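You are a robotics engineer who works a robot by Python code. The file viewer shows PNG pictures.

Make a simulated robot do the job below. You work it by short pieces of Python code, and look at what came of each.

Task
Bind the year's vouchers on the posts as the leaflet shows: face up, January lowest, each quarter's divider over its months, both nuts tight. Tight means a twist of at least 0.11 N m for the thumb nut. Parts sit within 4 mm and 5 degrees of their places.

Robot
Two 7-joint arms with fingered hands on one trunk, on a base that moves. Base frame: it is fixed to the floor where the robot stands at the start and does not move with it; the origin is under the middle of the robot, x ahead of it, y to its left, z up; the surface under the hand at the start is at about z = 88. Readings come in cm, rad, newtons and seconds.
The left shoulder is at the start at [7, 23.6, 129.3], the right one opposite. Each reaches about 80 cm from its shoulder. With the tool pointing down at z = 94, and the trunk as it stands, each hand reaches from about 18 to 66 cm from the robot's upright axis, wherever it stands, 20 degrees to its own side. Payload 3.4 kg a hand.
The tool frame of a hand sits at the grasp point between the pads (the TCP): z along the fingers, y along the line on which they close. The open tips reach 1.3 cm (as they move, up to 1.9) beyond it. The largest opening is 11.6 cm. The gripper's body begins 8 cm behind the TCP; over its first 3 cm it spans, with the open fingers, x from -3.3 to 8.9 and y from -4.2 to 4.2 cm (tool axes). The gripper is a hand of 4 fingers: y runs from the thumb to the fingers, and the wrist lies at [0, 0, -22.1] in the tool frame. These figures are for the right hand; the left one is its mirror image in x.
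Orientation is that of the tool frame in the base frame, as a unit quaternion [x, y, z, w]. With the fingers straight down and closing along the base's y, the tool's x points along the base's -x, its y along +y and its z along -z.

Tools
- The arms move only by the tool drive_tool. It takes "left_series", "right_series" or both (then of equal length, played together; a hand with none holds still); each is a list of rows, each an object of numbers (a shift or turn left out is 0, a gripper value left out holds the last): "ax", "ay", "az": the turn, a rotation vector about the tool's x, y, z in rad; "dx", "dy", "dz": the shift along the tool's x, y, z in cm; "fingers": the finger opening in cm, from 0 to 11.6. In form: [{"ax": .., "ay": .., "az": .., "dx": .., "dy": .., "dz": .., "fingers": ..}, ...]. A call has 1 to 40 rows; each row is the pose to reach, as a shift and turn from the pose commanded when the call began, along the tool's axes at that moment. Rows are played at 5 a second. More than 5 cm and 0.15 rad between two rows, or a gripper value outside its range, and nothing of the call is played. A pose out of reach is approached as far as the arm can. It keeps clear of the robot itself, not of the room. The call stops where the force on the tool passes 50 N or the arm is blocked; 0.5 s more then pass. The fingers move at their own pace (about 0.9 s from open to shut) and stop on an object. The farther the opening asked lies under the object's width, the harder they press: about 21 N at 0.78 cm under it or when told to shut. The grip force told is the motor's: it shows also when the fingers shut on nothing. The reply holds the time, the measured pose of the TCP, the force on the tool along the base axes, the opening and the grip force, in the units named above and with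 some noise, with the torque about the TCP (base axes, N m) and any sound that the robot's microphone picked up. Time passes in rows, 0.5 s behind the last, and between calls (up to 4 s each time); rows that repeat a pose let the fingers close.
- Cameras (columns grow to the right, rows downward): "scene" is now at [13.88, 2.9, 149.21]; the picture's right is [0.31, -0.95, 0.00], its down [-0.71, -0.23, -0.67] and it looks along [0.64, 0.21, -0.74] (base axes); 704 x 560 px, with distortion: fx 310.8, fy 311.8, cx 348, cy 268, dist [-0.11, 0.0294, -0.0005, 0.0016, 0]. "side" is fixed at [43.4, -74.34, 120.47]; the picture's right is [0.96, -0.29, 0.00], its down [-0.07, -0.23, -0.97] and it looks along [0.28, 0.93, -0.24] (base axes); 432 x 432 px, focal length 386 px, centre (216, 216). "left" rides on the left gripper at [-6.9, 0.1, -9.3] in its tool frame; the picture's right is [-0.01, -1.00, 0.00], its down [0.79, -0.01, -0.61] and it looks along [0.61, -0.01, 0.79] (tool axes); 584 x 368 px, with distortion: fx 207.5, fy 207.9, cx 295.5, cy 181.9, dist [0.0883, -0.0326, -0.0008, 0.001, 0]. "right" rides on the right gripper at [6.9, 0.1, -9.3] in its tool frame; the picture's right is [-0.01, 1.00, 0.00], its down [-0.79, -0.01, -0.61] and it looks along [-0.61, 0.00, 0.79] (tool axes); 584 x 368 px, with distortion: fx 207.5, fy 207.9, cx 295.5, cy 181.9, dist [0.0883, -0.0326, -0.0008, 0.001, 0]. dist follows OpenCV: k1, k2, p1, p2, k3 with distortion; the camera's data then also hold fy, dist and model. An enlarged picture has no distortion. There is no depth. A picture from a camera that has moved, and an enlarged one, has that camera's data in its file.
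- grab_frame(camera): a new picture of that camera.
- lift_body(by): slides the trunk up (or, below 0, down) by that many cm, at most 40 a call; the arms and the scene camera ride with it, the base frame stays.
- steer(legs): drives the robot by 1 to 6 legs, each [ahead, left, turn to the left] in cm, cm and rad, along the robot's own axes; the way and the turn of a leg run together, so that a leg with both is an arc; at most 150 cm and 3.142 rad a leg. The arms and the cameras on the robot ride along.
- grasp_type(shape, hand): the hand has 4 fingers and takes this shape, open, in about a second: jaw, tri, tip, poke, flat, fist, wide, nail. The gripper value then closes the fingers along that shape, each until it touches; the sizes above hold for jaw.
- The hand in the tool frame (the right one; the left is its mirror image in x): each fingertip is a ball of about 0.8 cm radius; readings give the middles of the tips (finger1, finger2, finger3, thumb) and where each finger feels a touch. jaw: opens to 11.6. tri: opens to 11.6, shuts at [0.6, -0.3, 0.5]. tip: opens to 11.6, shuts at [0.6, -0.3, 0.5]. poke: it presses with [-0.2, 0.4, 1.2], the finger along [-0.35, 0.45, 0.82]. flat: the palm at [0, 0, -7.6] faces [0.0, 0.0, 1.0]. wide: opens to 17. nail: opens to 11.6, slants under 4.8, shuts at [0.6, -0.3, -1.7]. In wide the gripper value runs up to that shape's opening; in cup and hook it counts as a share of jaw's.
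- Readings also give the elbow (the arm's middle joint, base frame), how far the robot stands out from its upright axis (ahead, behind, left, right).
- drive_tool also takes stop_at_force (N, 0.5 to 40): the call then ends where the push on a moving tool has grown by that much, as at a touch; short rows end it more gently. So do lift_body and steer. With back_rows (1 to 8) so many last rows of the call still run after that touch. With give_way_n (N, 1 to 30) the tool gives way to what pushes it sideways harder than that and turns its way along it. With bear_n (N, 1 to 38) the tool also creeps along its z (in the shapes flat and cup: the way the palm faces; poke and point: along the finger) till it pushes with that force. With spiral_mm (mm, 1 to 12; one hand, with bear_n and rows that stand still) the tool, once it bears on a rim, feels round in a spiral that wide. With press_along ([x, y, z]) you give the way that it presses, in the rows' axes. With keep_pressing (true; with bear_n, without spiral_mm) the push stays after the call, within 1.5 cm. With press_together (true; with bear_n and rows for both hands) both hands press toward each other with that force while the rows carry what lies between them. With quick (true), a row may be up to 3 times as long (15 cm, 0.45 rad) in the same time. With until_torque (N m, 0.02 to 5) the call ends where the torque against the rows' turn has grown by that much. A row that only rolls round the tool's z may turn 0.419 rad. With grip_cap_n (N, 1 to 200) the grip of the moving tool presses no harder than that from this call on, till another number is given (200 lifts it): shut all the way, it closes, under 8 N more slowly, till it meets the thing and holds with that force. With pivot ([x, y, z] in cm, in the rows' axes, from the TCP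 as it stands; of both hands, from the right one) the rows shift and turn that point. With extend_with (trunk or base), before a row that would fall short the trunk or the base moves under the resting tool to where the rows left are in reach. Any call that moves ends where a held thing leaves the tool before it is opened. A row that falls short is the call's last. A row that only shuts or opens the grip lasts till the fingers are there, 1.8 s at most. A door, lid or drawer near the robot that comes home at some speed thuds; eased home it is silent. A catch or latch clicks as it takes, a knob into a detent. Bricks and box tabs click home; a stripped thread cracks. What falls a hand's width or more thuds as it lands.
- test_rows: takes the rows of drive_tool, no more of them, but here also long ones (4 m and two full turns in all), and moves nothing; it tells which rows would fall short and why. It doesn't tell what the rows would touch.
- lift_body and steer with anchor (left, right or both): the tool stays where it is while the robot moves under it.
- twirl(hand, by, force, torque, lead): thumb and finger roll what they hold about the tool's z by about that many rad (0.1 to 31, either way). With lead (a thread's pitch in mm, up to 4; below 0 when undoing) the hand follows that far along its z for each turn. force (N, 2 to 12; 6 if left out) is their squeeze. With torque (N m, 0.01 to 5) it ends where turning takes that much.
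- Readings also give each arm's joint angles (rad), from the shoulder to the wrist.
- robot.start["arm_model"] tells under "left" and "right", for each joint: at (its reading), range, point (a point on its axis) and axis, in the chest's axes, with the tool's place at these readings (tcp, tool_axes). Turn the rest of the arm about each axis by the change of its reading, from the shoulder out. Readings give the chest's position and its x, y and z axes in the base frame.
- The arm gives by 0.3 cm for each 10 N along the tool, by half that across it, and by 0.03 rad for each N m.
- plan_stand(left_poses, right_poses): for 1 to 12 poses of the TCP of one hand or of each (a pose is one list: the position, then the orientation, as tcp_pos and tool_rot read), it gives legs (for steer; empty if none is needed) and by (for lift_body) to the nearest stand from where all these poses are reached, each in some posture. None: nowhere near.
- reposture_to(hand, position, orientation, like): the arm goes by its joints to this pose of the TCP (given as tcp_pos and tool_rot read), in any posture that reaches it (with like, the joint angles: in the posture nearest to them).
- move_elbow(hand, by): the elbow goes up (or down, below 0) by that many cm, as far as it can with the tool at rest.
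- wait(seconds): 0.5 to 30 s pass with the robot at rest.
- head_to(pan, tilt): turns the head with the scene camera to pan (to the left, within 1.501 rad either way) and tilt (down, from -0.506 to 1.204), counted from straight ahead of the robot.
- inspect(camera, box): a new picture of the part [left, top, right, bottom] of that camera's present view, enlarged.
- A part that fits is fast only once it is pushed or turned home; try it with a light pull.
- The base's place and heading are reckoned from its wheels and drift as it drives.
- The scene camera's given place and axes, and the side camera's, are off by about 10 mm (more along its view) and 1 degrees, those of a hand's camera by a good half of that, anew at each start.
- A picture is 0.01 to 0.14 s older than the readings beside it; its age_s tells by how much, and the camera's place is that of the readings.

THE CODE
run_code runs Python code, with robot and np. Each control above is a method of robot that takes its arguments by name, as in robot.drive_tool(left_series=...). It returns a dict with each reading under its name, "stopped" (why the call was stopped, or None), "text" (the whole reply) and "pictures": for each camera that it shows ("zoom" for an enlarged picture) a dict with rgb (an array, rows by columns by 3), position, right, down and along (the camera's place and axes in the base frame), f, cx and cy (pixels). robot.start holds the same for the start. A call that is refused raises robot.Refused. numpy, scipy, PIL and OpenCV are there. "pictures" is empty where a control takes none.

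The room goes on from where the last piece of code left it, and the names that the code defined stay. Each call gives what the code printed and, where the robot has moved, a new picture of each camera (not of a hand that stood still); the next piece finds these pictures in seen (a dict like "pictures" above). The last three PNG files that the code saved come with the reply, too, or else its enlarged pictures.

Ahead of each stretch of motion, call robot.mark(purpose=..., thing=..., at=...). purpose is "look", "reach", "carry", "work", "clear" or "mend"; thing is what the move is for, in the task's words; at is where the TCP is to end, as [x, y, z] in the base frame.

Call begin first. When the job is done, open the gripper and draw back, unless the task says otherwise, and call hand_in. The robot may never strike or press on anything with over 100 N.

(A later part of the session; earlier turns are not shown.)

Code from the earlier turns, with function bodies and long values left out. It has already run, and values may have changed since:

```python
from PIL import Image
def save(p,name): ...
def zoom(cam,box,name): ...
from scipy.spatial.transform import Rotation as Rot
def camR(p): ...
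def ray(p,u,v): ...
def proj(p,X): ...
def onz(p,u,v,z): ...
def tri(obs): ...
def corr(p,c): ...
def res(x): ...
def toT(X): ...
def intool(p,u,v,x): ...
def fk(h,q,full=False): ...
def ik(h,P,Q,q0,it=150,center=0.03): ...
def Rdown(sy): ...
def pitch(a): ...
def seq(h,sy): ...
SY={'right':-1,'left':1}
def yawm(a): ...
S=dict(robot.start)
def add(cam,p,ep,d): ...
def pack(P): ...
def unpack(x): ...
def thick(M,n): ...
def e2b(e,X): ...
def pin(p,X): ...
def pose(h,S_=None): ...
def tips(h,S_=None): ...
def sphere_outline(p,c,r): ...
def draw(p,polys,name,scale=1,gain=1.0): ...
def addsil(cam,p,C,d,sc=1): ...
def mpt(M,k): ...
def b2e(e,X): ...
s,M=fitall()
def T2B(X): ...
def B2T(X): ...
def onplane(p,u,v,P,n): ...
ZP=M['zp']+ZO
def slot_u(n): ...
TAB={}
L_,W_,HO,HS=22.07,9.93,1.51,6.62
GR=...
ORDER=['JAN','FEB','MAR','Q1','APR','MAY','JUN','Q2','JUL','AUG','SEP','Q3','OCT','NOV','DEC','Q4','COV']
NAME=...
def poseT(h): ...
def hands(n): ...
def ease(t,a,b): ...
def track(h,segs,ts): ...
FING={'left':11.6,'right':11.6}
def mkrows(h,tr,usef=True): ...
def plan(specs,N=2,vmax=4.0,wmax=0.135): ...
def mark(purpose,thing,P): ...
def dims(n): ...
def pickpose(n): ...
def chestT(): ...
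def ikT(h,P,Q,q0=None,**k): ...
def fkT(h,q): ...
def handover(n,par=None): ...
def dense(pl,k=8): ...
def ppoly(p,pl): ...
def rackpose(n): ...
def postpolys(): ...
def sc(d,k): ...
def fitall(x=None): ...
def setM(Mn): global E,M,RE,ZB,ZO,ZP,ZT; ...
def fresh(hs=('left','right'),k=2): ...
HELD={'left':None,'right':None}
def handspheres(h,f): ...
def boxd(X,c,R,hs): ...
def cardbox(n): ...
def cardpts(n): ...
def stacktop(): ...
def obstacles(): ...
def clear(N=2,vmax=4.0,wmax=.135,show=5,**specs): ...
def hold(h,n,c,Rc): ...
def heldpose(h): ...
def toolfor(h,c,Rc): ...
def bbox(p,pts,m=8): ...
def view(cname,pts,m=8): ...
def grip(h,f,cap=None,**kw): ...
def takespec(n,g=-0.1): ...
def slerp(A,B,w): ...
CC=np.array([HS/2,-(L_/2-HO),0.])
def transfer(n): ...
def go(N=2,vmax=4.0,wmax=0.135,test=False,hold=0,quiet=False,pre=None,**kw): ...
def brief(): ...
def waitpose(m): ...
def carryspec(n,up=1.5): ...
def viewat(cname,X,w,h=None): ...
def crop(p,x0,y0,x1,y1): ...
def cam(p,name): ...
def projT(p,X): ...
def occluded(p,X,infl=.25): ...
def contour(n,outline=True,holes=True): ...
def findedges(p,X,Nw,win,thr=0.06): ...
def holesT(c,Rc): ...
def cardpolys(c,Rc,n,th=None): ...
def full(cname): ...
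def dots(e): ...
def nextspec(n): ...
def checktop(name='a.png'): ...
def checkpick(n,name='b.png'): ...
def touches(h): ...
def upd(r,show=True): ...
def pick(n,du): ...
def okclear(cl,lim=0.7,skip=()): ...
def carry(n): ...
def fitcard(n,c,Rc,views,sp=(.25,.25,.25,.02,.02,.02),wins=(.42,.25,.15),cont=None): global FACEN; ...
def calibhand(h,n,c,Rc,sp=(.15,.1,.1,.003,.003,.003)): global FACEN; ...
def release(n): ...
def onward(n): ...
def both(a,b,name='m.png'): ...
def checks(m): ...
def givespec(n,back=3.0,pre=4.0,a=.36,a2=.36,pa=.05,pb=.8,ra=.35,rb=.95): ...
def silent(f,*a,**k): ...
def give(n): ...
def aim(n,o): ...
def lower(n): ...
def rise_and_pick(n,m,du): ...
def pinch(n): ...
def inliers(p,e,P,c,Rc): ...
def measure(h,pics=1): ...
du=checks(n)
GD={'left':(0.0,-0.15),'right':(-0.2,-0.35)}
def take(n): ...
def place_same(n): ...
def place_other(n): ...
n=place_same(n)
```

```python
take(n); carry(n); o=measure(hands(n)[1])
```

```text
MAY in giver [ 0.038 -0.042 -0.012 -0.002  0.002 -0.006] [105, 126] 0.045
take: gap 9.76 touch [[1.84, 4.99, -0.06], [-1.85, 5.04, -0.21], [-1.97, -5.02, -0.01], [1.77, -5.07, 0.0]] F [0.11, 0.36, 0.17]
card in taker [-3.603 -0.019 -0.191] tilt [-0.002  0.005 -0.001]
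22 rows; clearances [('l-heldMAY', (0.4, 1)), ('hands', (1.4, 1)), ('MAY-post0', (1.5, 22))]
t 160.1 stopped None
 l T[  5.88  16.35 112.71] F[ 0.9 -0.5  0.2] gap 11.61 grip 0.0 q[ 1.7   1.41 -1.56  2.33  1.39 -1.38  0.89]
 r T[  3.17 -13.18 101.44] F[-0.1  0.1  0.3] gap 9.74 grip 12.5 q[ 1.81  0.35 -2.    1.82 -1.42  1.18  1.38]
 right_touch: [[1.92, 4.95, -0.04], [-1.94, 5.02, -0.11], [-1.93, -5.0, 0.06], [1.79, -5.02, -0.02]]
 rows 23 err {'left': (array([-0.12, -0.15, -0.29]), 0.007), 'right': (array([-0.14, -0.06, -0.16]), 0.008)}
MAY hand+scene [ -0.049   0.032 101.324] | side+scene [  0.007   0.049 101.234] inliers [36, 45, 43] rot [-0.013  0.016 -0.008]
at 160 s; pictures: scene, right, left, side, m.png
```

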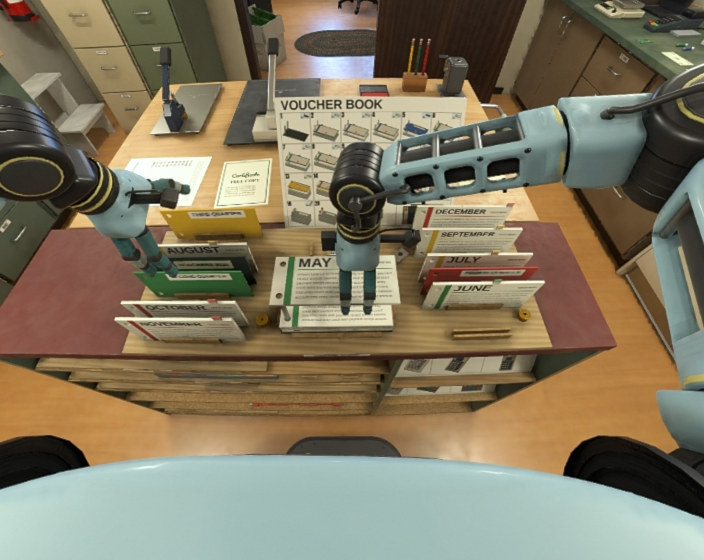

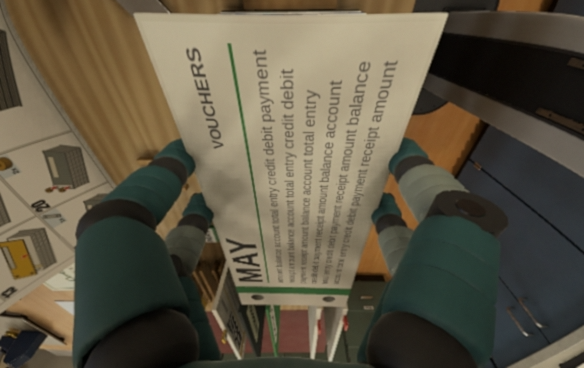

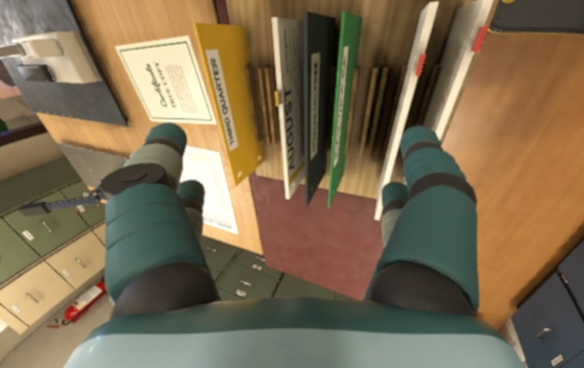

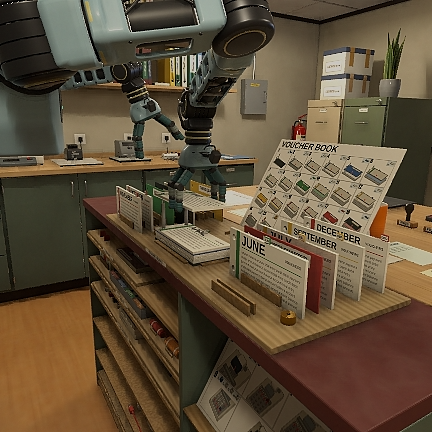

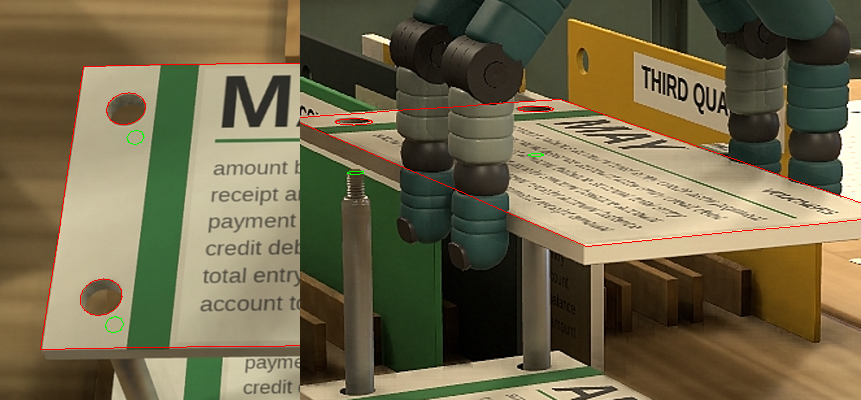

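```python
n=place_other(n); give(n)
```

```text
MAY hand+scene [ -0.047   0.033 101.321] | side+scene [  0.008   0.049 101.232] inliers [36, 44, 43] rot [-0.013  0.016 -0.008]
t 164.3 stopped None
 l T[  5.85  16.34 112.72] F[0.2 0.  0.7] gap 11.61 grip 0.0 q[ 1.69  1.41 -1.57  2.33  1.39 -1.37  0.89]
 r T[  3.33 -13.1   92.91] F[-0.9 -1.2  1.5] gap 9.74 grip 11.3 q[ 1.66  0.27 -2.12  1.72 -1.57  1.03  1.4 ]
 right_touch: [[1.87, 4.99, -0.09], [-1.89, 5.01, -0.01], [-1.87, -4.99, -0.03], [1.84, -5.03, -0.01]]
 rows 11 err {'right': (array([-0.  , -0.11, -0.02]), 0.003)}
16 rows; clearances [('r-stack', (0.8, 1)), ('r-JUNtab', (0.9, 16)), ('r-JUN', (1.7, 16))]
t 169.6 stopped None
 l T[  5.91  16.46 112.82] F[ 1.  -0.8  0. ] gap 11.61 grip 0.0 q[ 1.69  1.41 -1.57  2.33  1.39 -1.37  0.89]
 r T[  3.22 -36.7  102.04] F[-0.5 -0.1  1.2] gap 1.17 grip 0.0 q[ 1.94  1.12 -2.17  2.06 -1.56  1.26  0.88]
 rows 16 err {'right': (array([-0.19, -0.08,  0.21]), 0.003)}
MAY on stack: off [-0.014  0.01   0.054 -0.003 -0.01   0.003] [131, 101] 0.017 holes [-0.043 -0.     6.577  0.02 ]
JUN top edge off model by 0.05; TCP off card by -0.07
pinch: gap 0.36 touch [[1.87, 0.26, 0.38], [-1.92, 0.26, 0.39], [-1.83, -0.35, 0.43], [1.88, -0.28, 0.42]] mean F [0.11, 0.03, 0.28]
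give (3.5, 4.5, 0.36, 0.05, 0.8, 0.25, 0.85) clearance 2.3
t 177.1 stopped None
 l T[  1.54 -17.17 110.36] F[ 0.5  0.3 -0.4] gap 11.61 grip 0.0 q[ 1.61  0.03 -1.93  2.22  0.39 -1.81  2.05]
 r T[ 11.83 -12.35 111.27] F[0.3 0.5 0.3] gap 0.26 grip 14.9 q[ 1.72  0.04 -1.85  0.79 -0.91  1.76  0.94]
 right_touch: [[1.93, 0.3, 0.47], [-1.91, 0.24, 0.43], [-1.93, -0.24, 0.39], [1.89, -0.24, 0.42]]
 rows 18 err {'left': (array([ 0.07,  0.04, -0.11]), 0.005), 'right': (array([-0.14, -0.16,  0.13]), 0.005)}
at 177 s; pictures: scene, right, left, side, m.png
```

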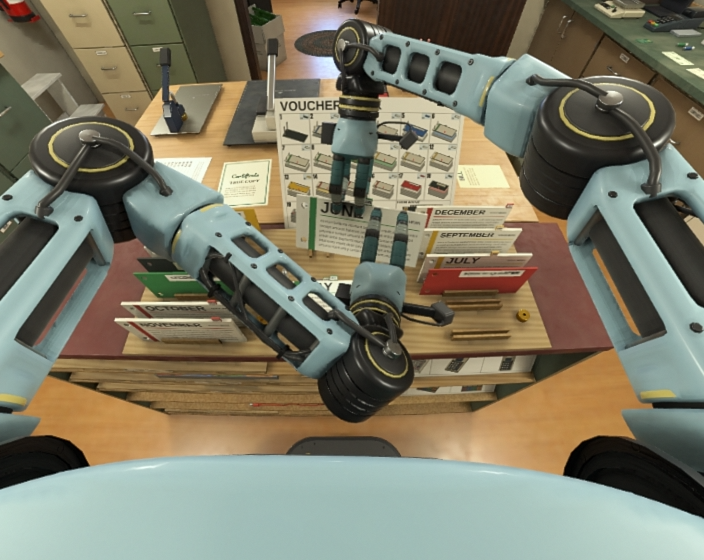

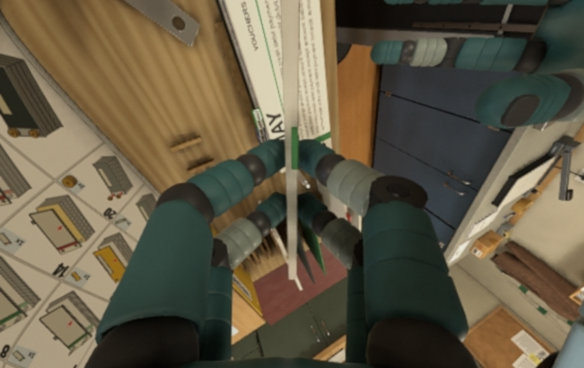

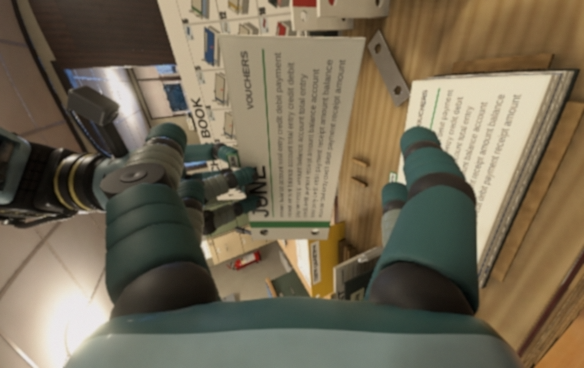

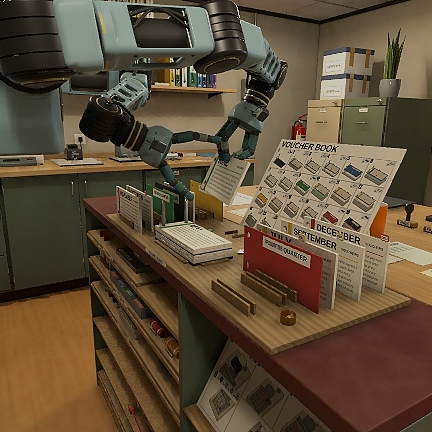

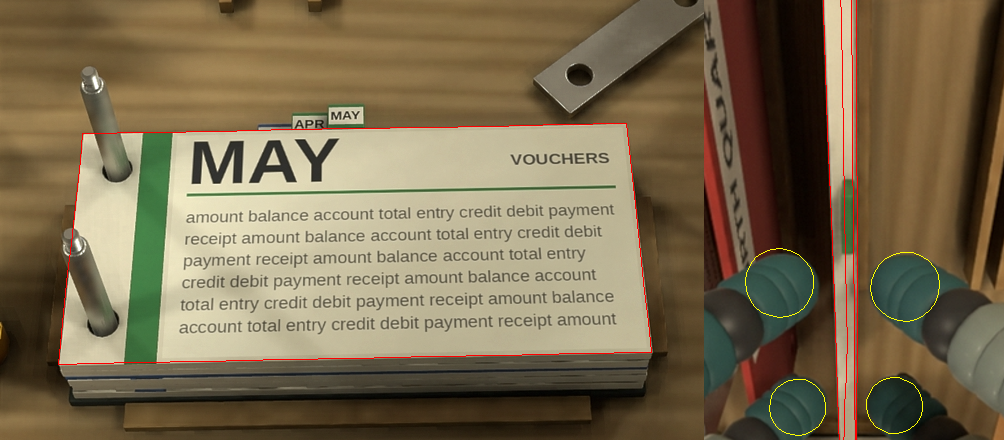

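```python
def carryspec(n,up=1.5,lag=.32,rise=3.4,ta=.14,tb=.75):
    pk,pl=hands(n); i=ORDER.index(n); m=ORDER[i+1] if i+1<len(ORDER) else None
    p,R=poseT(pk); p2,R2=poseT(pl); c,Rc=heldpose(pl); P,Q=toolfor(pl,CC+[0,0,ZP+up],np.eye(3))
    A=[(p-rise*R[:,2],None,None,0,.24)]
    if m and hands(m)[0]==pk:
        Pn,Qn_=pickpose(m); A+=[(Pn+[0,0,12],None,None,ta,tb),(None,Qn_,None,.1,.8),(Pn+[0,0,3],None,1.2,.6,1)]
    else:
        Pn,Qn_=waitpose(m) if m else NEXTP; A+=[(Pn,None,None,ta,tb),(None,Qn_,None,.1,1),(None,None,11.6 if m else NEXTF,.6,1)]
    B=[(p2-1.3*Rc[:,0],None,None,.0,.3),(np.r_[P[:2],P[2]+3],Q,None,lag,.93),(P,None,None,.7,1)]
    return {pk:A,pl:B},P
def carry(n):
    pk,pl=hands(n); FING[pk]=2.2
    for kw in (dict(),dict(lag=.38,rise=3.9),dict(lag=.42,rise=4.2,tb=.68),dict(lag=.45,rise=4.5,ta=.18,tb=.68)):
        spec,P=carryspec(n,**kw); cl=silent(clear,**spec)
        if silent(okclear,cl,.6) and cl['hands'][0]>=.9 and go(test=True,pre={pk:2.2},**spec):
            print('carry',kw,list(cl.items())[:3]); mark('carry',NAME[n],P); go(pre={pk:2.2},**spec); return
    print(list(cl.items())[:4]); raise Exception('carry not clear')
take(n); carry(n); o=measure(hands(n)[1])
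```

```text
JUN in giver [ 0.113 -0.047 -0.003 -0.002 -0.004 -0.01 ] [116, 122] 0.036
take: gap 10.49 touch [[-1.86, 4.97, -0.39], [1.9, 4.86, -0.39], [1.94, -5.08, -0.47], [-1.76, -5.05, -0.43]] F [-0.6, -0.18, -0.44]
card in taker [ 5.156 -0.106 -0.316] tilt [ 0.003  0.008 -0.005]
carry {} [('r-heldJUN', (0.6, 1)), ('hands', (1.0, 9)), ('JUN-post0', (1.5, 22))]
t 185.9 stopped None
 l T[  3.34 -14.58 101.3 ] F[0.4 0.1 0.1] gap 10.54 grip 12.0 q[ 1.41  0.17 -1.59  1.6   1.41 -1.53  1.45]
 r T[  6.02 -35.62 112.82] F[ 0.9 -0.1  0.2] gap 11.60 grip 0.1 q[ 2.1   1.32 -2.    2.31 -1.72  1.3   0.95]
 left_touch: [[-1.94, 5.0, -0.42], [1.91, 4.95, -0.33], [1.91, -5.02, -0.36], [-1.97, -4.88, -0.39]]
 rows 23 err {'left': (array([0.03, 0.1 , 0.05]), 0.005), 'right': (array([ 0.02, -0.12, -0.18]), 0.006)}
JUN hand+scene [  0.098   0.047 101.128] | side+scene [  0.07    0.044 101.168] inliers [41, 38, 12] rot [-0.013 -0.008 -0.001]
at 186 s; pictures: scene, right, left, side, m.png
```

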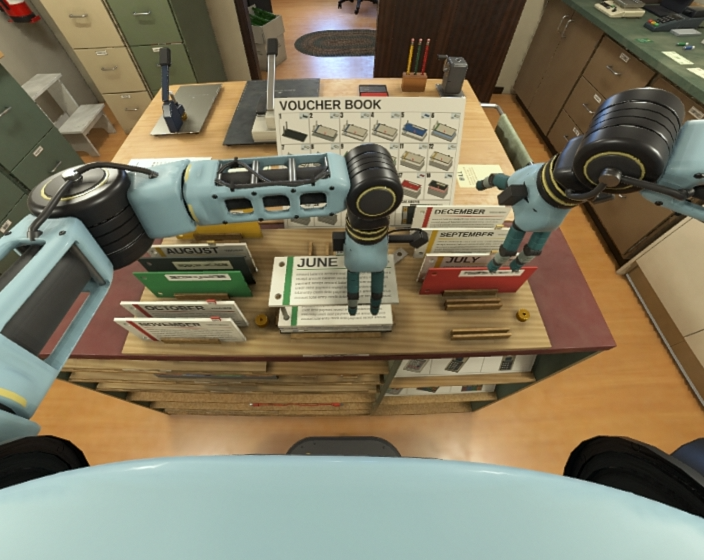

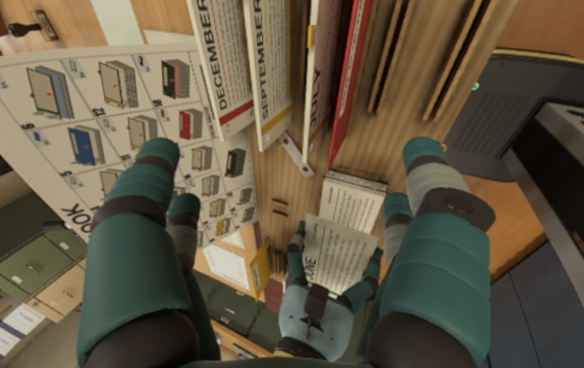

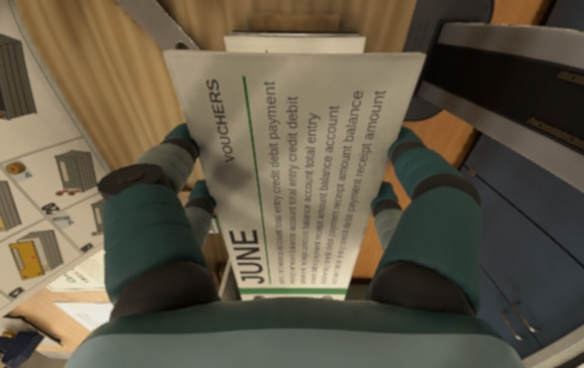

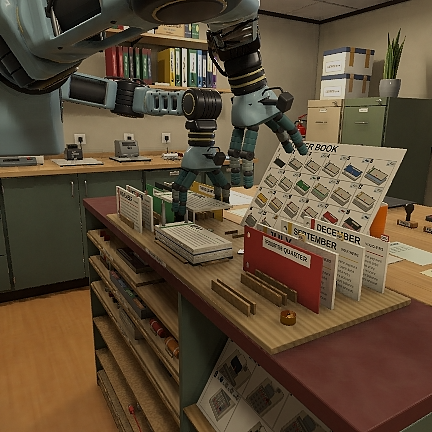

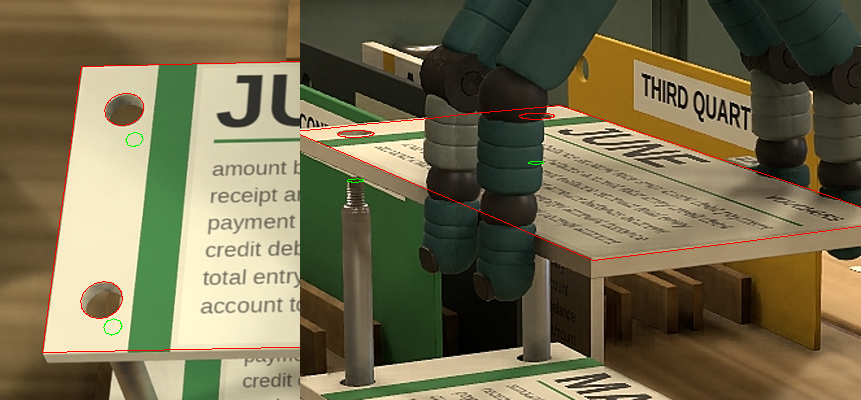

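```python
n=place_other(n); give(n)
```

```text
JUN hand+scene [  0.099   0.047 101.128] | side+scene [  0.07    0.044 101.168] inliers [41, 38, 12] rot [-0.013 -0.008 -0.001]
t 189.8 stopped None
 l T[  3.34 -14.63  93.43] F[-0.2  0.   0.5] gap 10.54 grip 12.5 q[ 1.29  0.13 -1.7   1.5   1.3  -1.39  1.42]
 r T[  6.02 -35.66 112.84] F[-0.1  0.   0.3] gap 11.60 grip 0.1 q[ 2.1   1.32 -2.    2.31 -1.72  1.3   0.95]
 left_touch: [[-1.9, 4.96, -0.21], [1.97, 5.08, -0.3], [1.96, -5.0, -0.31], [-1.9, -4.99, -0.41]]
 rows 10 err {'left': (array([ 0.15, -0.02, -0.05]), 0.002)}
24 rows; clearances [('l-stack', (0.7, 1)), ('l-Q2', (1.7, 24)), ('l-COV', (1.8, 24))]
t 197.1 stopped None
 l T[  6.6   21.56 101.63] F[-0.3  0.3  0.5] gap 1.20 grip 0.0 q[ 1.35  1.24 -1.51  1.91  1.46 -1.46  0.69]
 r T[  6.   -35.43 112.77] F[-1.   0.7 -1.1] gap 11.60 grip 0.0 q[ 2.1   1.32 -2.    2.31 -1.73  1.29  0.95]
 rows 24 err {'left': (array([-0.12,  0.15, -0.2 ]), 0.004)}
JUN on stack: off [ 0.06  -0.016  0.061 -0.003 -0.01   0.   ] [133, 99] 0.016 holes [ 0.058 -0.016  6.678 -0.015]
Q2 top edge off model by -0.10; TCP off card by -0.19
pinch: gap 0.0 touch [[-1.95, 0.19, 0.37], [1.9, 0.25, 0.29], [1.95, -0.09, 0.46], [-1.93, -0.08, 0.35]] mean F [-0.16, -0.05, 0.19]
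give (0, 4, 0.36, 0.05, 0.8, 0.35, 0.95) clearance 1.4
t 204.6 stopped None
 l T[  8.13  -1.44 112.3 ] F[-0.3 -0.5 -0.8] gap 0.03 grip 15.0 q[ 1.57  0.41 -1.49  1.3   1.93 -1.85  1.11]
 r T[  3.39  -9.2  110.11] F[ 0.6 -0.2 -0.1] gap 11.60 grip 0.0 q[ 1.9   0.07 -2.16  2.35 -2.66  1.68  2.35]
 left_touch: [[-1.97, 0.23, 0.41], [1.83, 0.25, 0.43], [1.91, -0.13, 0.4], [-1.85, -0.07, 0.38]]
 rows 18 err {'left': (array([-0.05,  0.01, -0.37]), 0.008), 'right': (array([-0.24, -0.08, -0.08]), 0.005)}
at 205 s; pictures: scene, right, left, side, m.png
```

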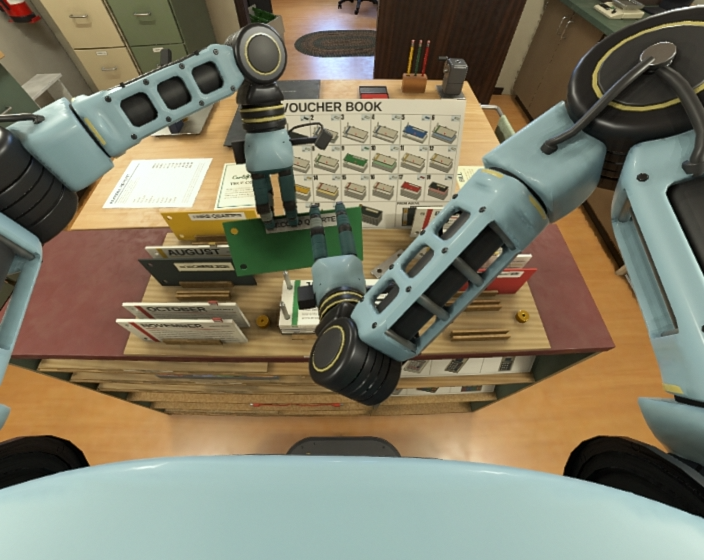

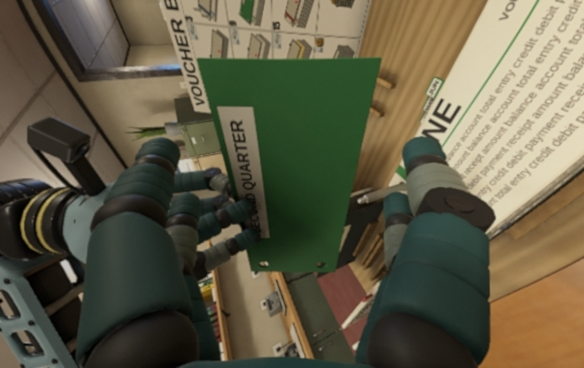

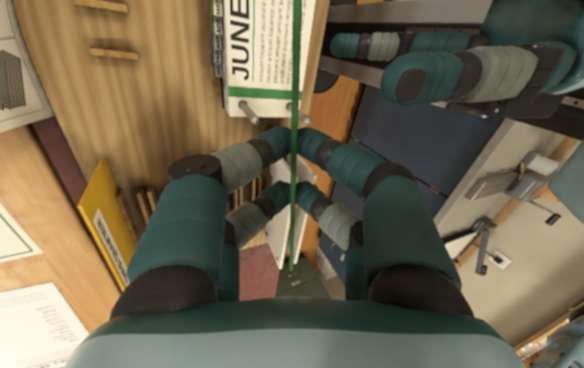

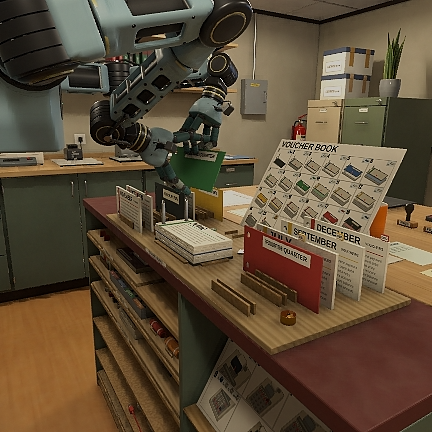

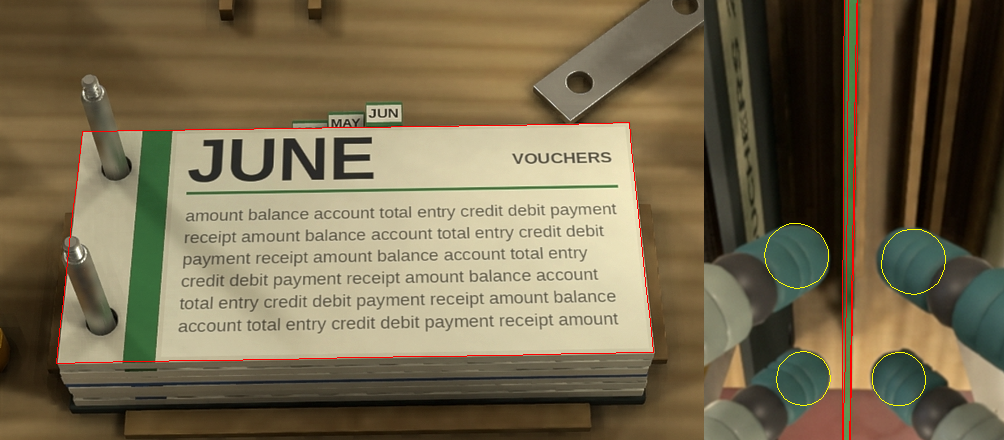

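```python
take(n); carry(n); o=measure(hands(n)[1])
```

```text
Q2 in giver [-0.029  0.154 -0.006 -0.001  0.002 -0.019] [46, 102] 0.055
take: gap 10.57 touch [[1.92, 4.85, 0.07], [-1.86, 4.97, 0.04], [-1.86, -5.03, -0.08], [1.93, -5.13, -0.23]] F [0.85, 0.19, 1.41]
card in taker [-5.306  0.168 -0.197] tilt [-0.007 -0.005 -0.006]
carry {} [('l-heldQ2', (0.6, 1)), ('hands', (1.4, 1)), ('Q2-post0', (1.7, 22))]
t 213.6 stopped None
 l T[  6.19  16.47 112.75] F[-0.4  0.4  0.9] gap 11.61 grip 0.0 q[ 1.61  1.4  -1.49  2.31  1.38 -1.38  0.89]
 r T[  3.14 -15.   101.37] F[ 1.5 -1.5 -0.3] gap 10.60 grip 12.4 q[ 1.76  0.42 -1.98  1.86 -1.49  1.21  1.38]
 right_touch: [[1.8, 4.89, -0.05], [-1.8, 4.89, 0.17], [-1.92, -5.13, 0.07], [1.86, -5.02, -0.2]]
 rows 23 err {'left': (array([ 0.19, -0.03, -0.25]), 0.01), 'right': (array([-0.17, -0.17, -0.12]), 0.005)}
Q2 hand+scene [  0.138  -0.066 100.499] | side+scene [  0.126  -0.07  100.507] inliers [30, 31, 29] rot [-0.045 -0.014 -0.008]
at 214 s; pictures: scene, right, left, side, m.png
```

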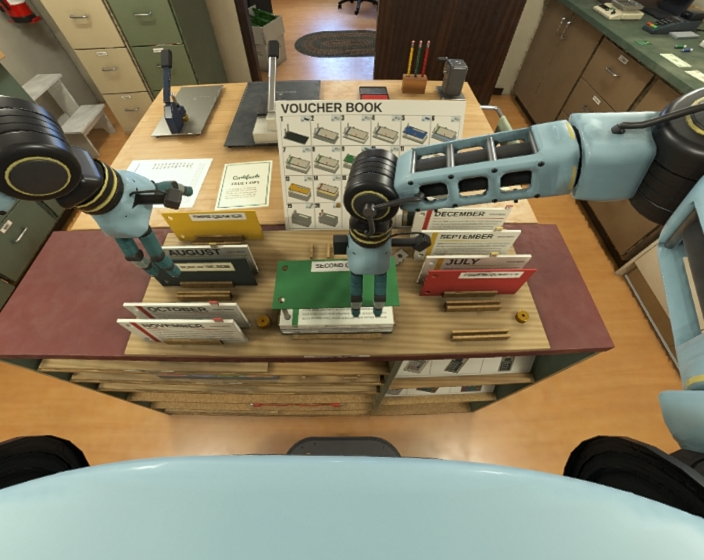

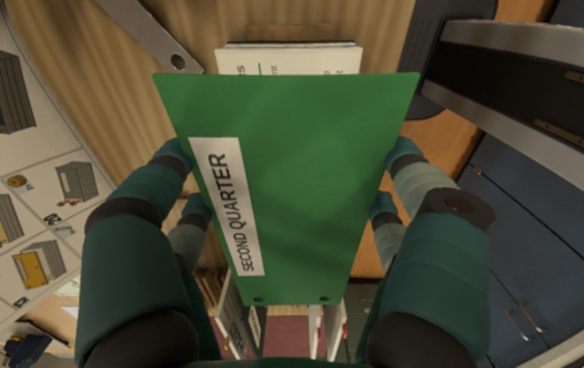

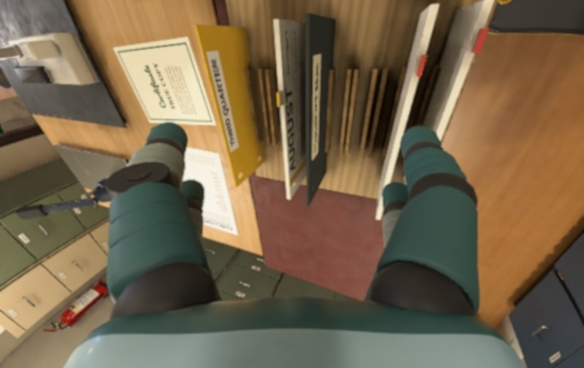

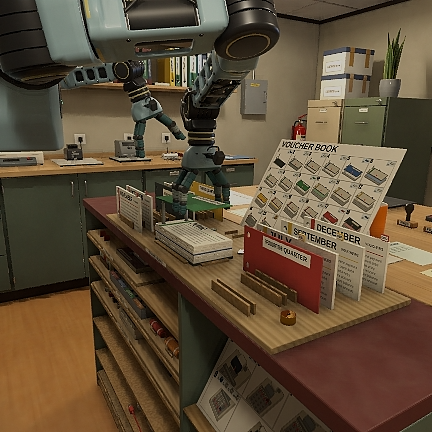

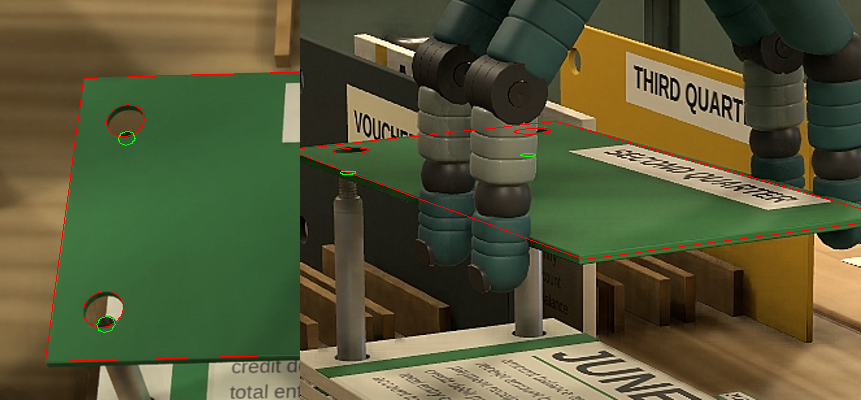

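```python
def aim(n,o):
    pl=hands(n)[1]; R=poseT(pl)[1]@Rdown(SY[pl]).T; rv=Rot.from_matrix(R.T@o[1]).as_rotvec(); tx=rv[0]+.005
    Rc=R@Rot.from_rotvec([tx if abs(tx)>.015 else 0,0,rv[2]]).as_matrix()
    hm=holesT(o[0],o[1]).mean(0); hold(pl,n,hm-Rc@np.array([0,L_/2-HO,0]),Rc)
n=place_other(n); give(n)
```

```text
Q2 hand+scene [  0.144  -0.058 100.491] | side+scene [  0.258  -0.021 100.28 ] inliers [30, 30, 34] rot [-0.051 -0.032 -0.011]
t 216.7 stopped stopped in row 8 (right hand): the force on the tool changed by as much as was asked; the commanded pose now lies on the row's line, as far along as the tool got
 l T[  6.18  16.47 112.75] F[-0.2 -0.4 -0.3] gap 11.61 grip 0.0 q[ 1.61  1.39 -1.49  2.31  1.38 -1.38  0.89]
 r T[  3.14 -14.84  96.29] F[-0.7  3.3  0.2] gap 10.61 grip 11.6 q[ 1.67  0.42 -2.05  1.83 -1.59  1.08  1.37]
 right_touch: [[1.89, 4.89, 0.07], [-1.9, 4.89, -0.41], [-1.88, -5.04, -0.5], [1.8, -5.11, 0.05]] | stopped in row 8 (right hand): the force on the tool changed by as much as was asked; the commanded pose now lies on the row's line, as far along as the tool got
 rows 10 err {'right': (array([-0.08,  0.08,  2.18]), 0.008)}
Traceback (most recent call last):
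  File "code61", line 6, in <module>
    n=place_other(n); give(n)
  File "code55", line 25, in place_other
    m=ORDER[ORDER.index(n)+1]; o=measure(hands(n)[1],0); aim(n,o); lower(n); release(n); onward(n); fresh(k=1); du=checks(m)
                                                                   ~~~~~^^^
  File "code48", line 9, in lower
    if S['stopped'] and poseT(pl)[0][2]-P[2]>.45: raise Exception('stopped high')
                                                  ^^^^^^^^^^^^^^^^^^^^^^^^^^^^^^^
Exception: stopped high
at 217 s; pictures: scene, right, side, 510_zoom.png, 512_zoom.png, 513_zoom.png
```

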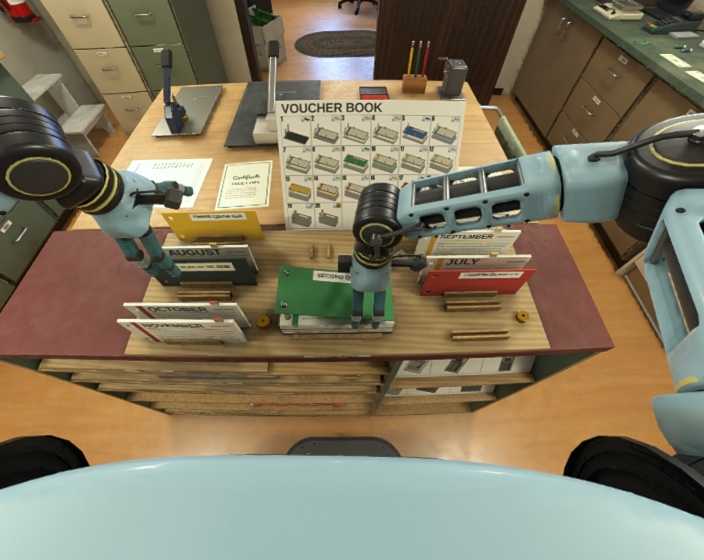

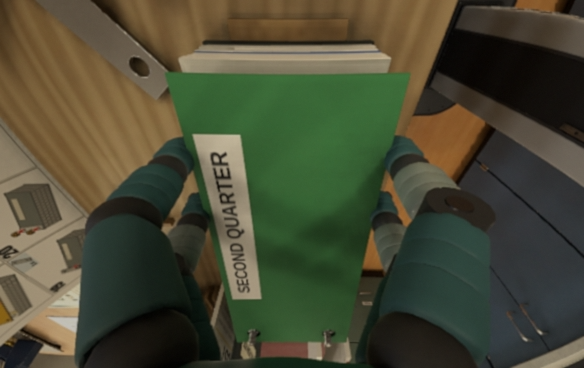

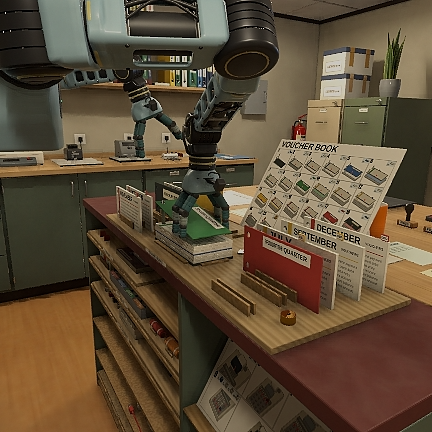

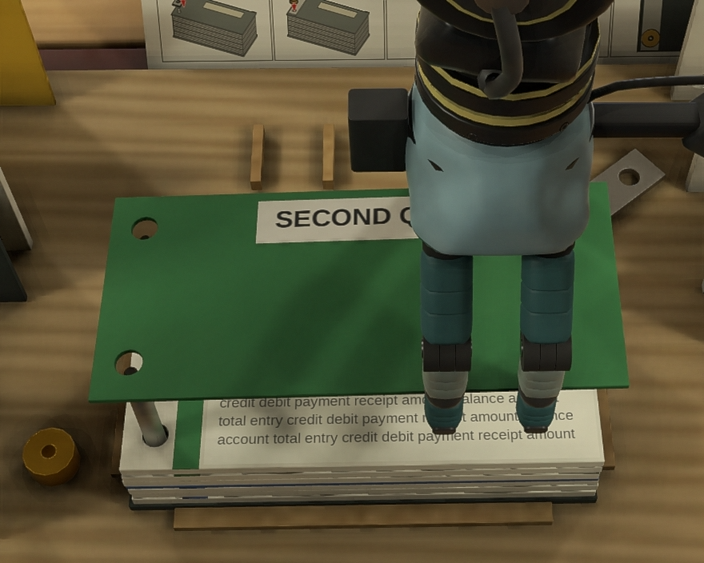

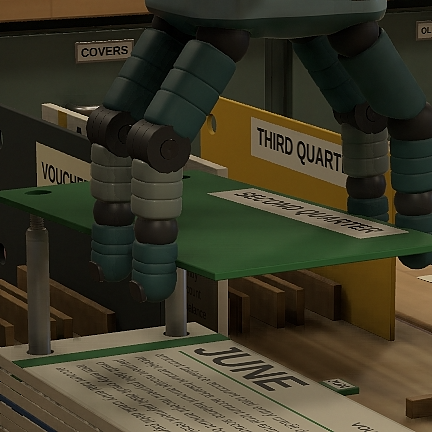

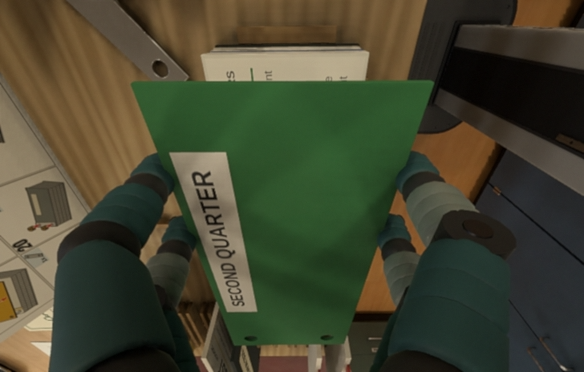

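```python
pl='right'; fresh(k=1); print(poseT(pl)[0],Rot.from_matrix(poseT(pl)[1]@Rdown(-1).T).as_rotvec())
qa=viewat('scene',[3.3,-7,97],117); qs=viewat('side',[3.3,-7,96],72); qh=cam(robot.inspect(camera='right',box=[225,290,360,368])['pictures']['zoom'],'right')
draw(qa,[(ppoly(qa,x),'lime') for x in postpolys()],'a.png',1.5,1.6); draw(qs,[(ppoly(qs,x),'lime') for x in postpolys()],'b.png',2,1.9); draw(qh,[],'c.png',1.3,1.6)
```

```text
[  3.213 -14.877  96.245] [ 0.046 -0.002  0.006]
at 217 s; pictures: a.png, b.png, c.png
```

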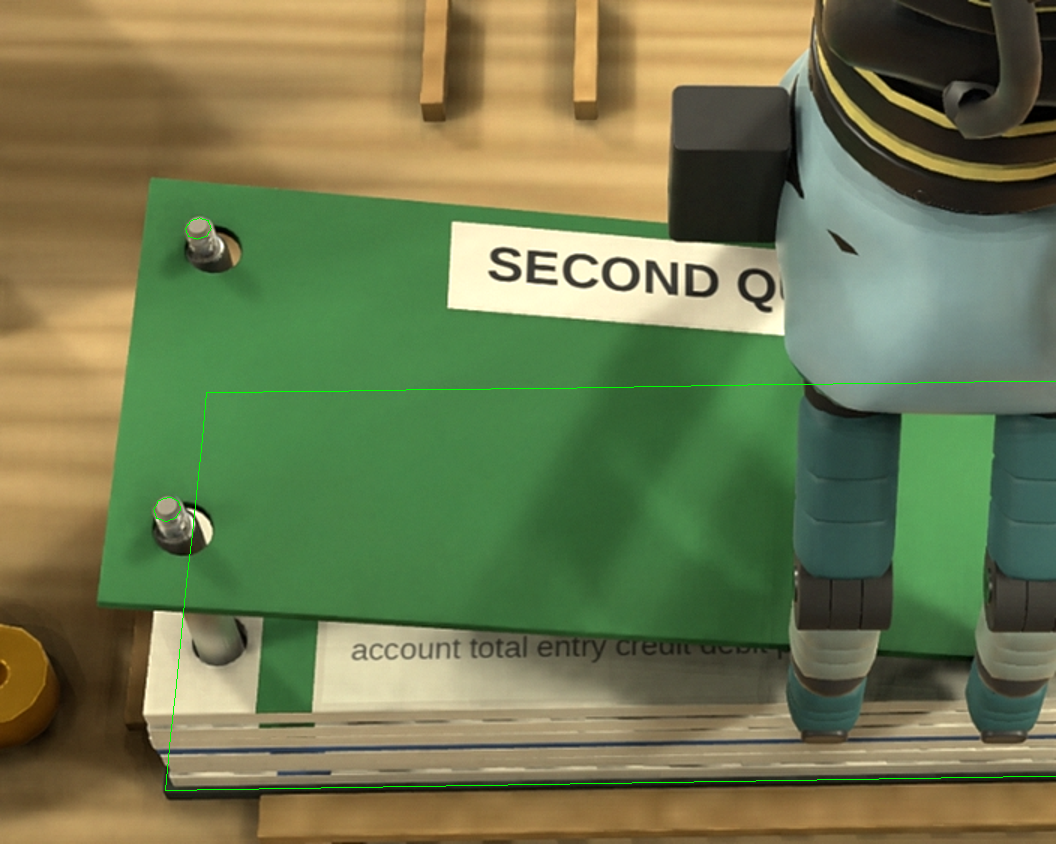

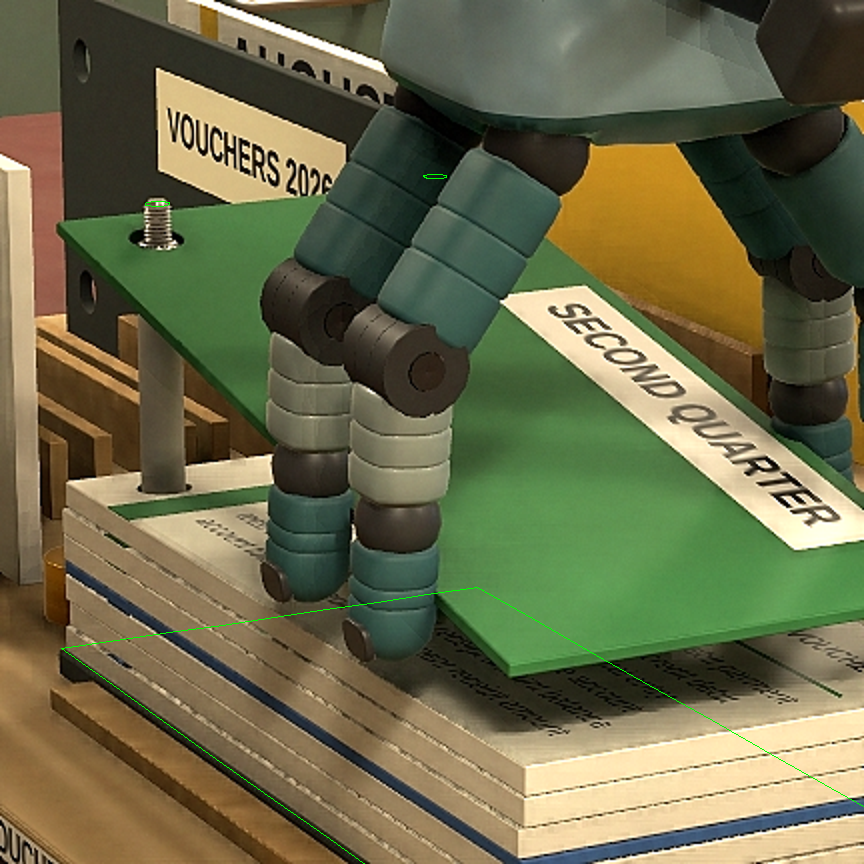

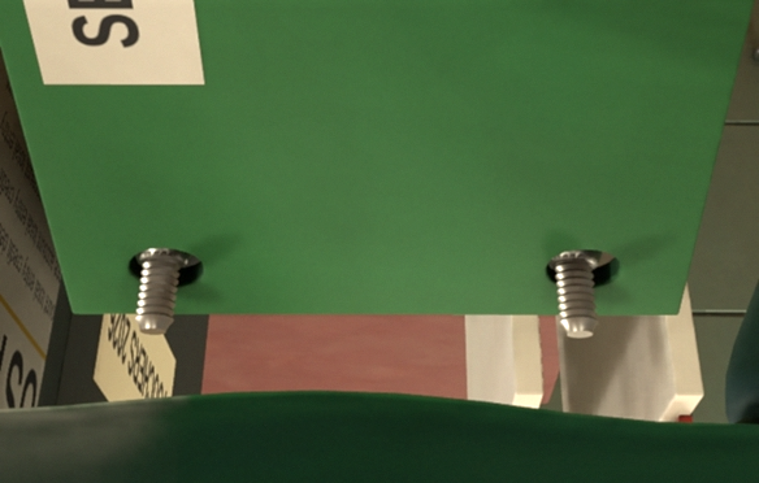

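```python
R0=Rot.from_rotvec([.165,0,0]).as_matrix(); c0=np.array([HS/2-.12,-.2,98.55])-R0@np.array([0,L_/2-HO,0])
qb=viewat('scene',c0,165); qh=full('right')
o=fitcard(n,c0,R0,[qa,qb,qs,qh],wins=(.35,.2,.12)); print(o[2],o[3],o[4],holesT(o[0],o[1]).ravel(),Rot.from_matrix(o[1]).as_rotvec())
pls=cardpolys(o[0],o[1],n); pls=[pls[0]]+pls[2:]
draw(qa,[(ppoly(qa,x),'red') for x in pls],'a.png',1,1.6); draw(qs,[(ppoly(qs,x),'red') for x in pls],'b.png',1.3,1.9); both('a.png','b.png')
hold(pl,n,o[0],o[1]); print(HELD[pl][1],stacktop())
```

```text
[ 0.075  0.102  0.187  0.018 -0.01  -0.002] [73, 103, 65, 56] 0.020891126805706275 [-0.026 -0.148 98.894  6.594 -0.172 98.954] [ 0.183 -0.009 -0.003]
[-5.389 -0.084 -0.696] 93.49393994771646
at 217 s; pictures: m.png
```

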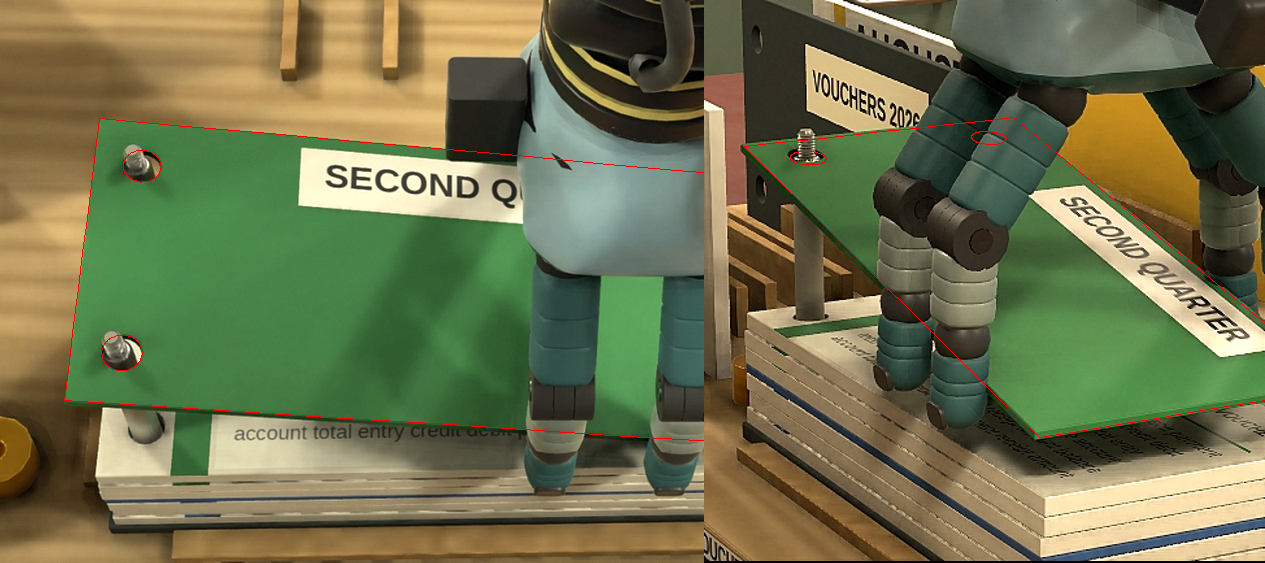

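```python
def cardat(hz,tilt,du=0,dv=0):
    Rc=Rot.from_rotvec([tilt,0,0]).as_matrix(); return toolfor(pl,np.array([HS/2+du,dv,hz])-Rc@np.array([0,L_/2-HO,0]),Rc)
tr=[cardat(99.05,.18,.03,.03),cardat(99.0,.175,.03,.03)]+[cardat(99.0-2.8*w,.175*(1-w),.03,.02) for w in (.12,.3,.55,.8,1)]
mark('mend',NAME[n],tr[-1][0])
r=upd(robot.drive_tool(right_series=mkrows(pl,[(p,R,0) for p,R in tr],False),stop_at_force=5),False); brief()
fresh(k=1); o=measure(pl)
```

```text
t 218.5 stopped None
 l T[  6.21  16.49 112.74] F[0.2 0.9 0.2] gap 11.61 grip 0.0 q[ 1.61  1.39 -1.49  2.31  1.38 -1.38  0.89]
 r T[  3.2  -15.08  96.13] F[-0.1 -0.4 -0.1] gap 10.61 grip 12.0 q[ 1.68  0.26 -2.06  1.72 -1.54  1.23  1.4 ]
 right_touch: [[1.92, 4.9, 0.06], [-1.88, 4.91, -0.41], [-1.87, -5.08, -0.4], [1.78, -5.08, -0.02]]
Q2 hand+scene [-0.041 -0.051 95.828] | side+scene [-0.075 -0.068 95.891] inliers [49, 54, 25] rot [-0.023 -0.001  0.002]
at 219 s; pictures: scene, right, side, m.png
```

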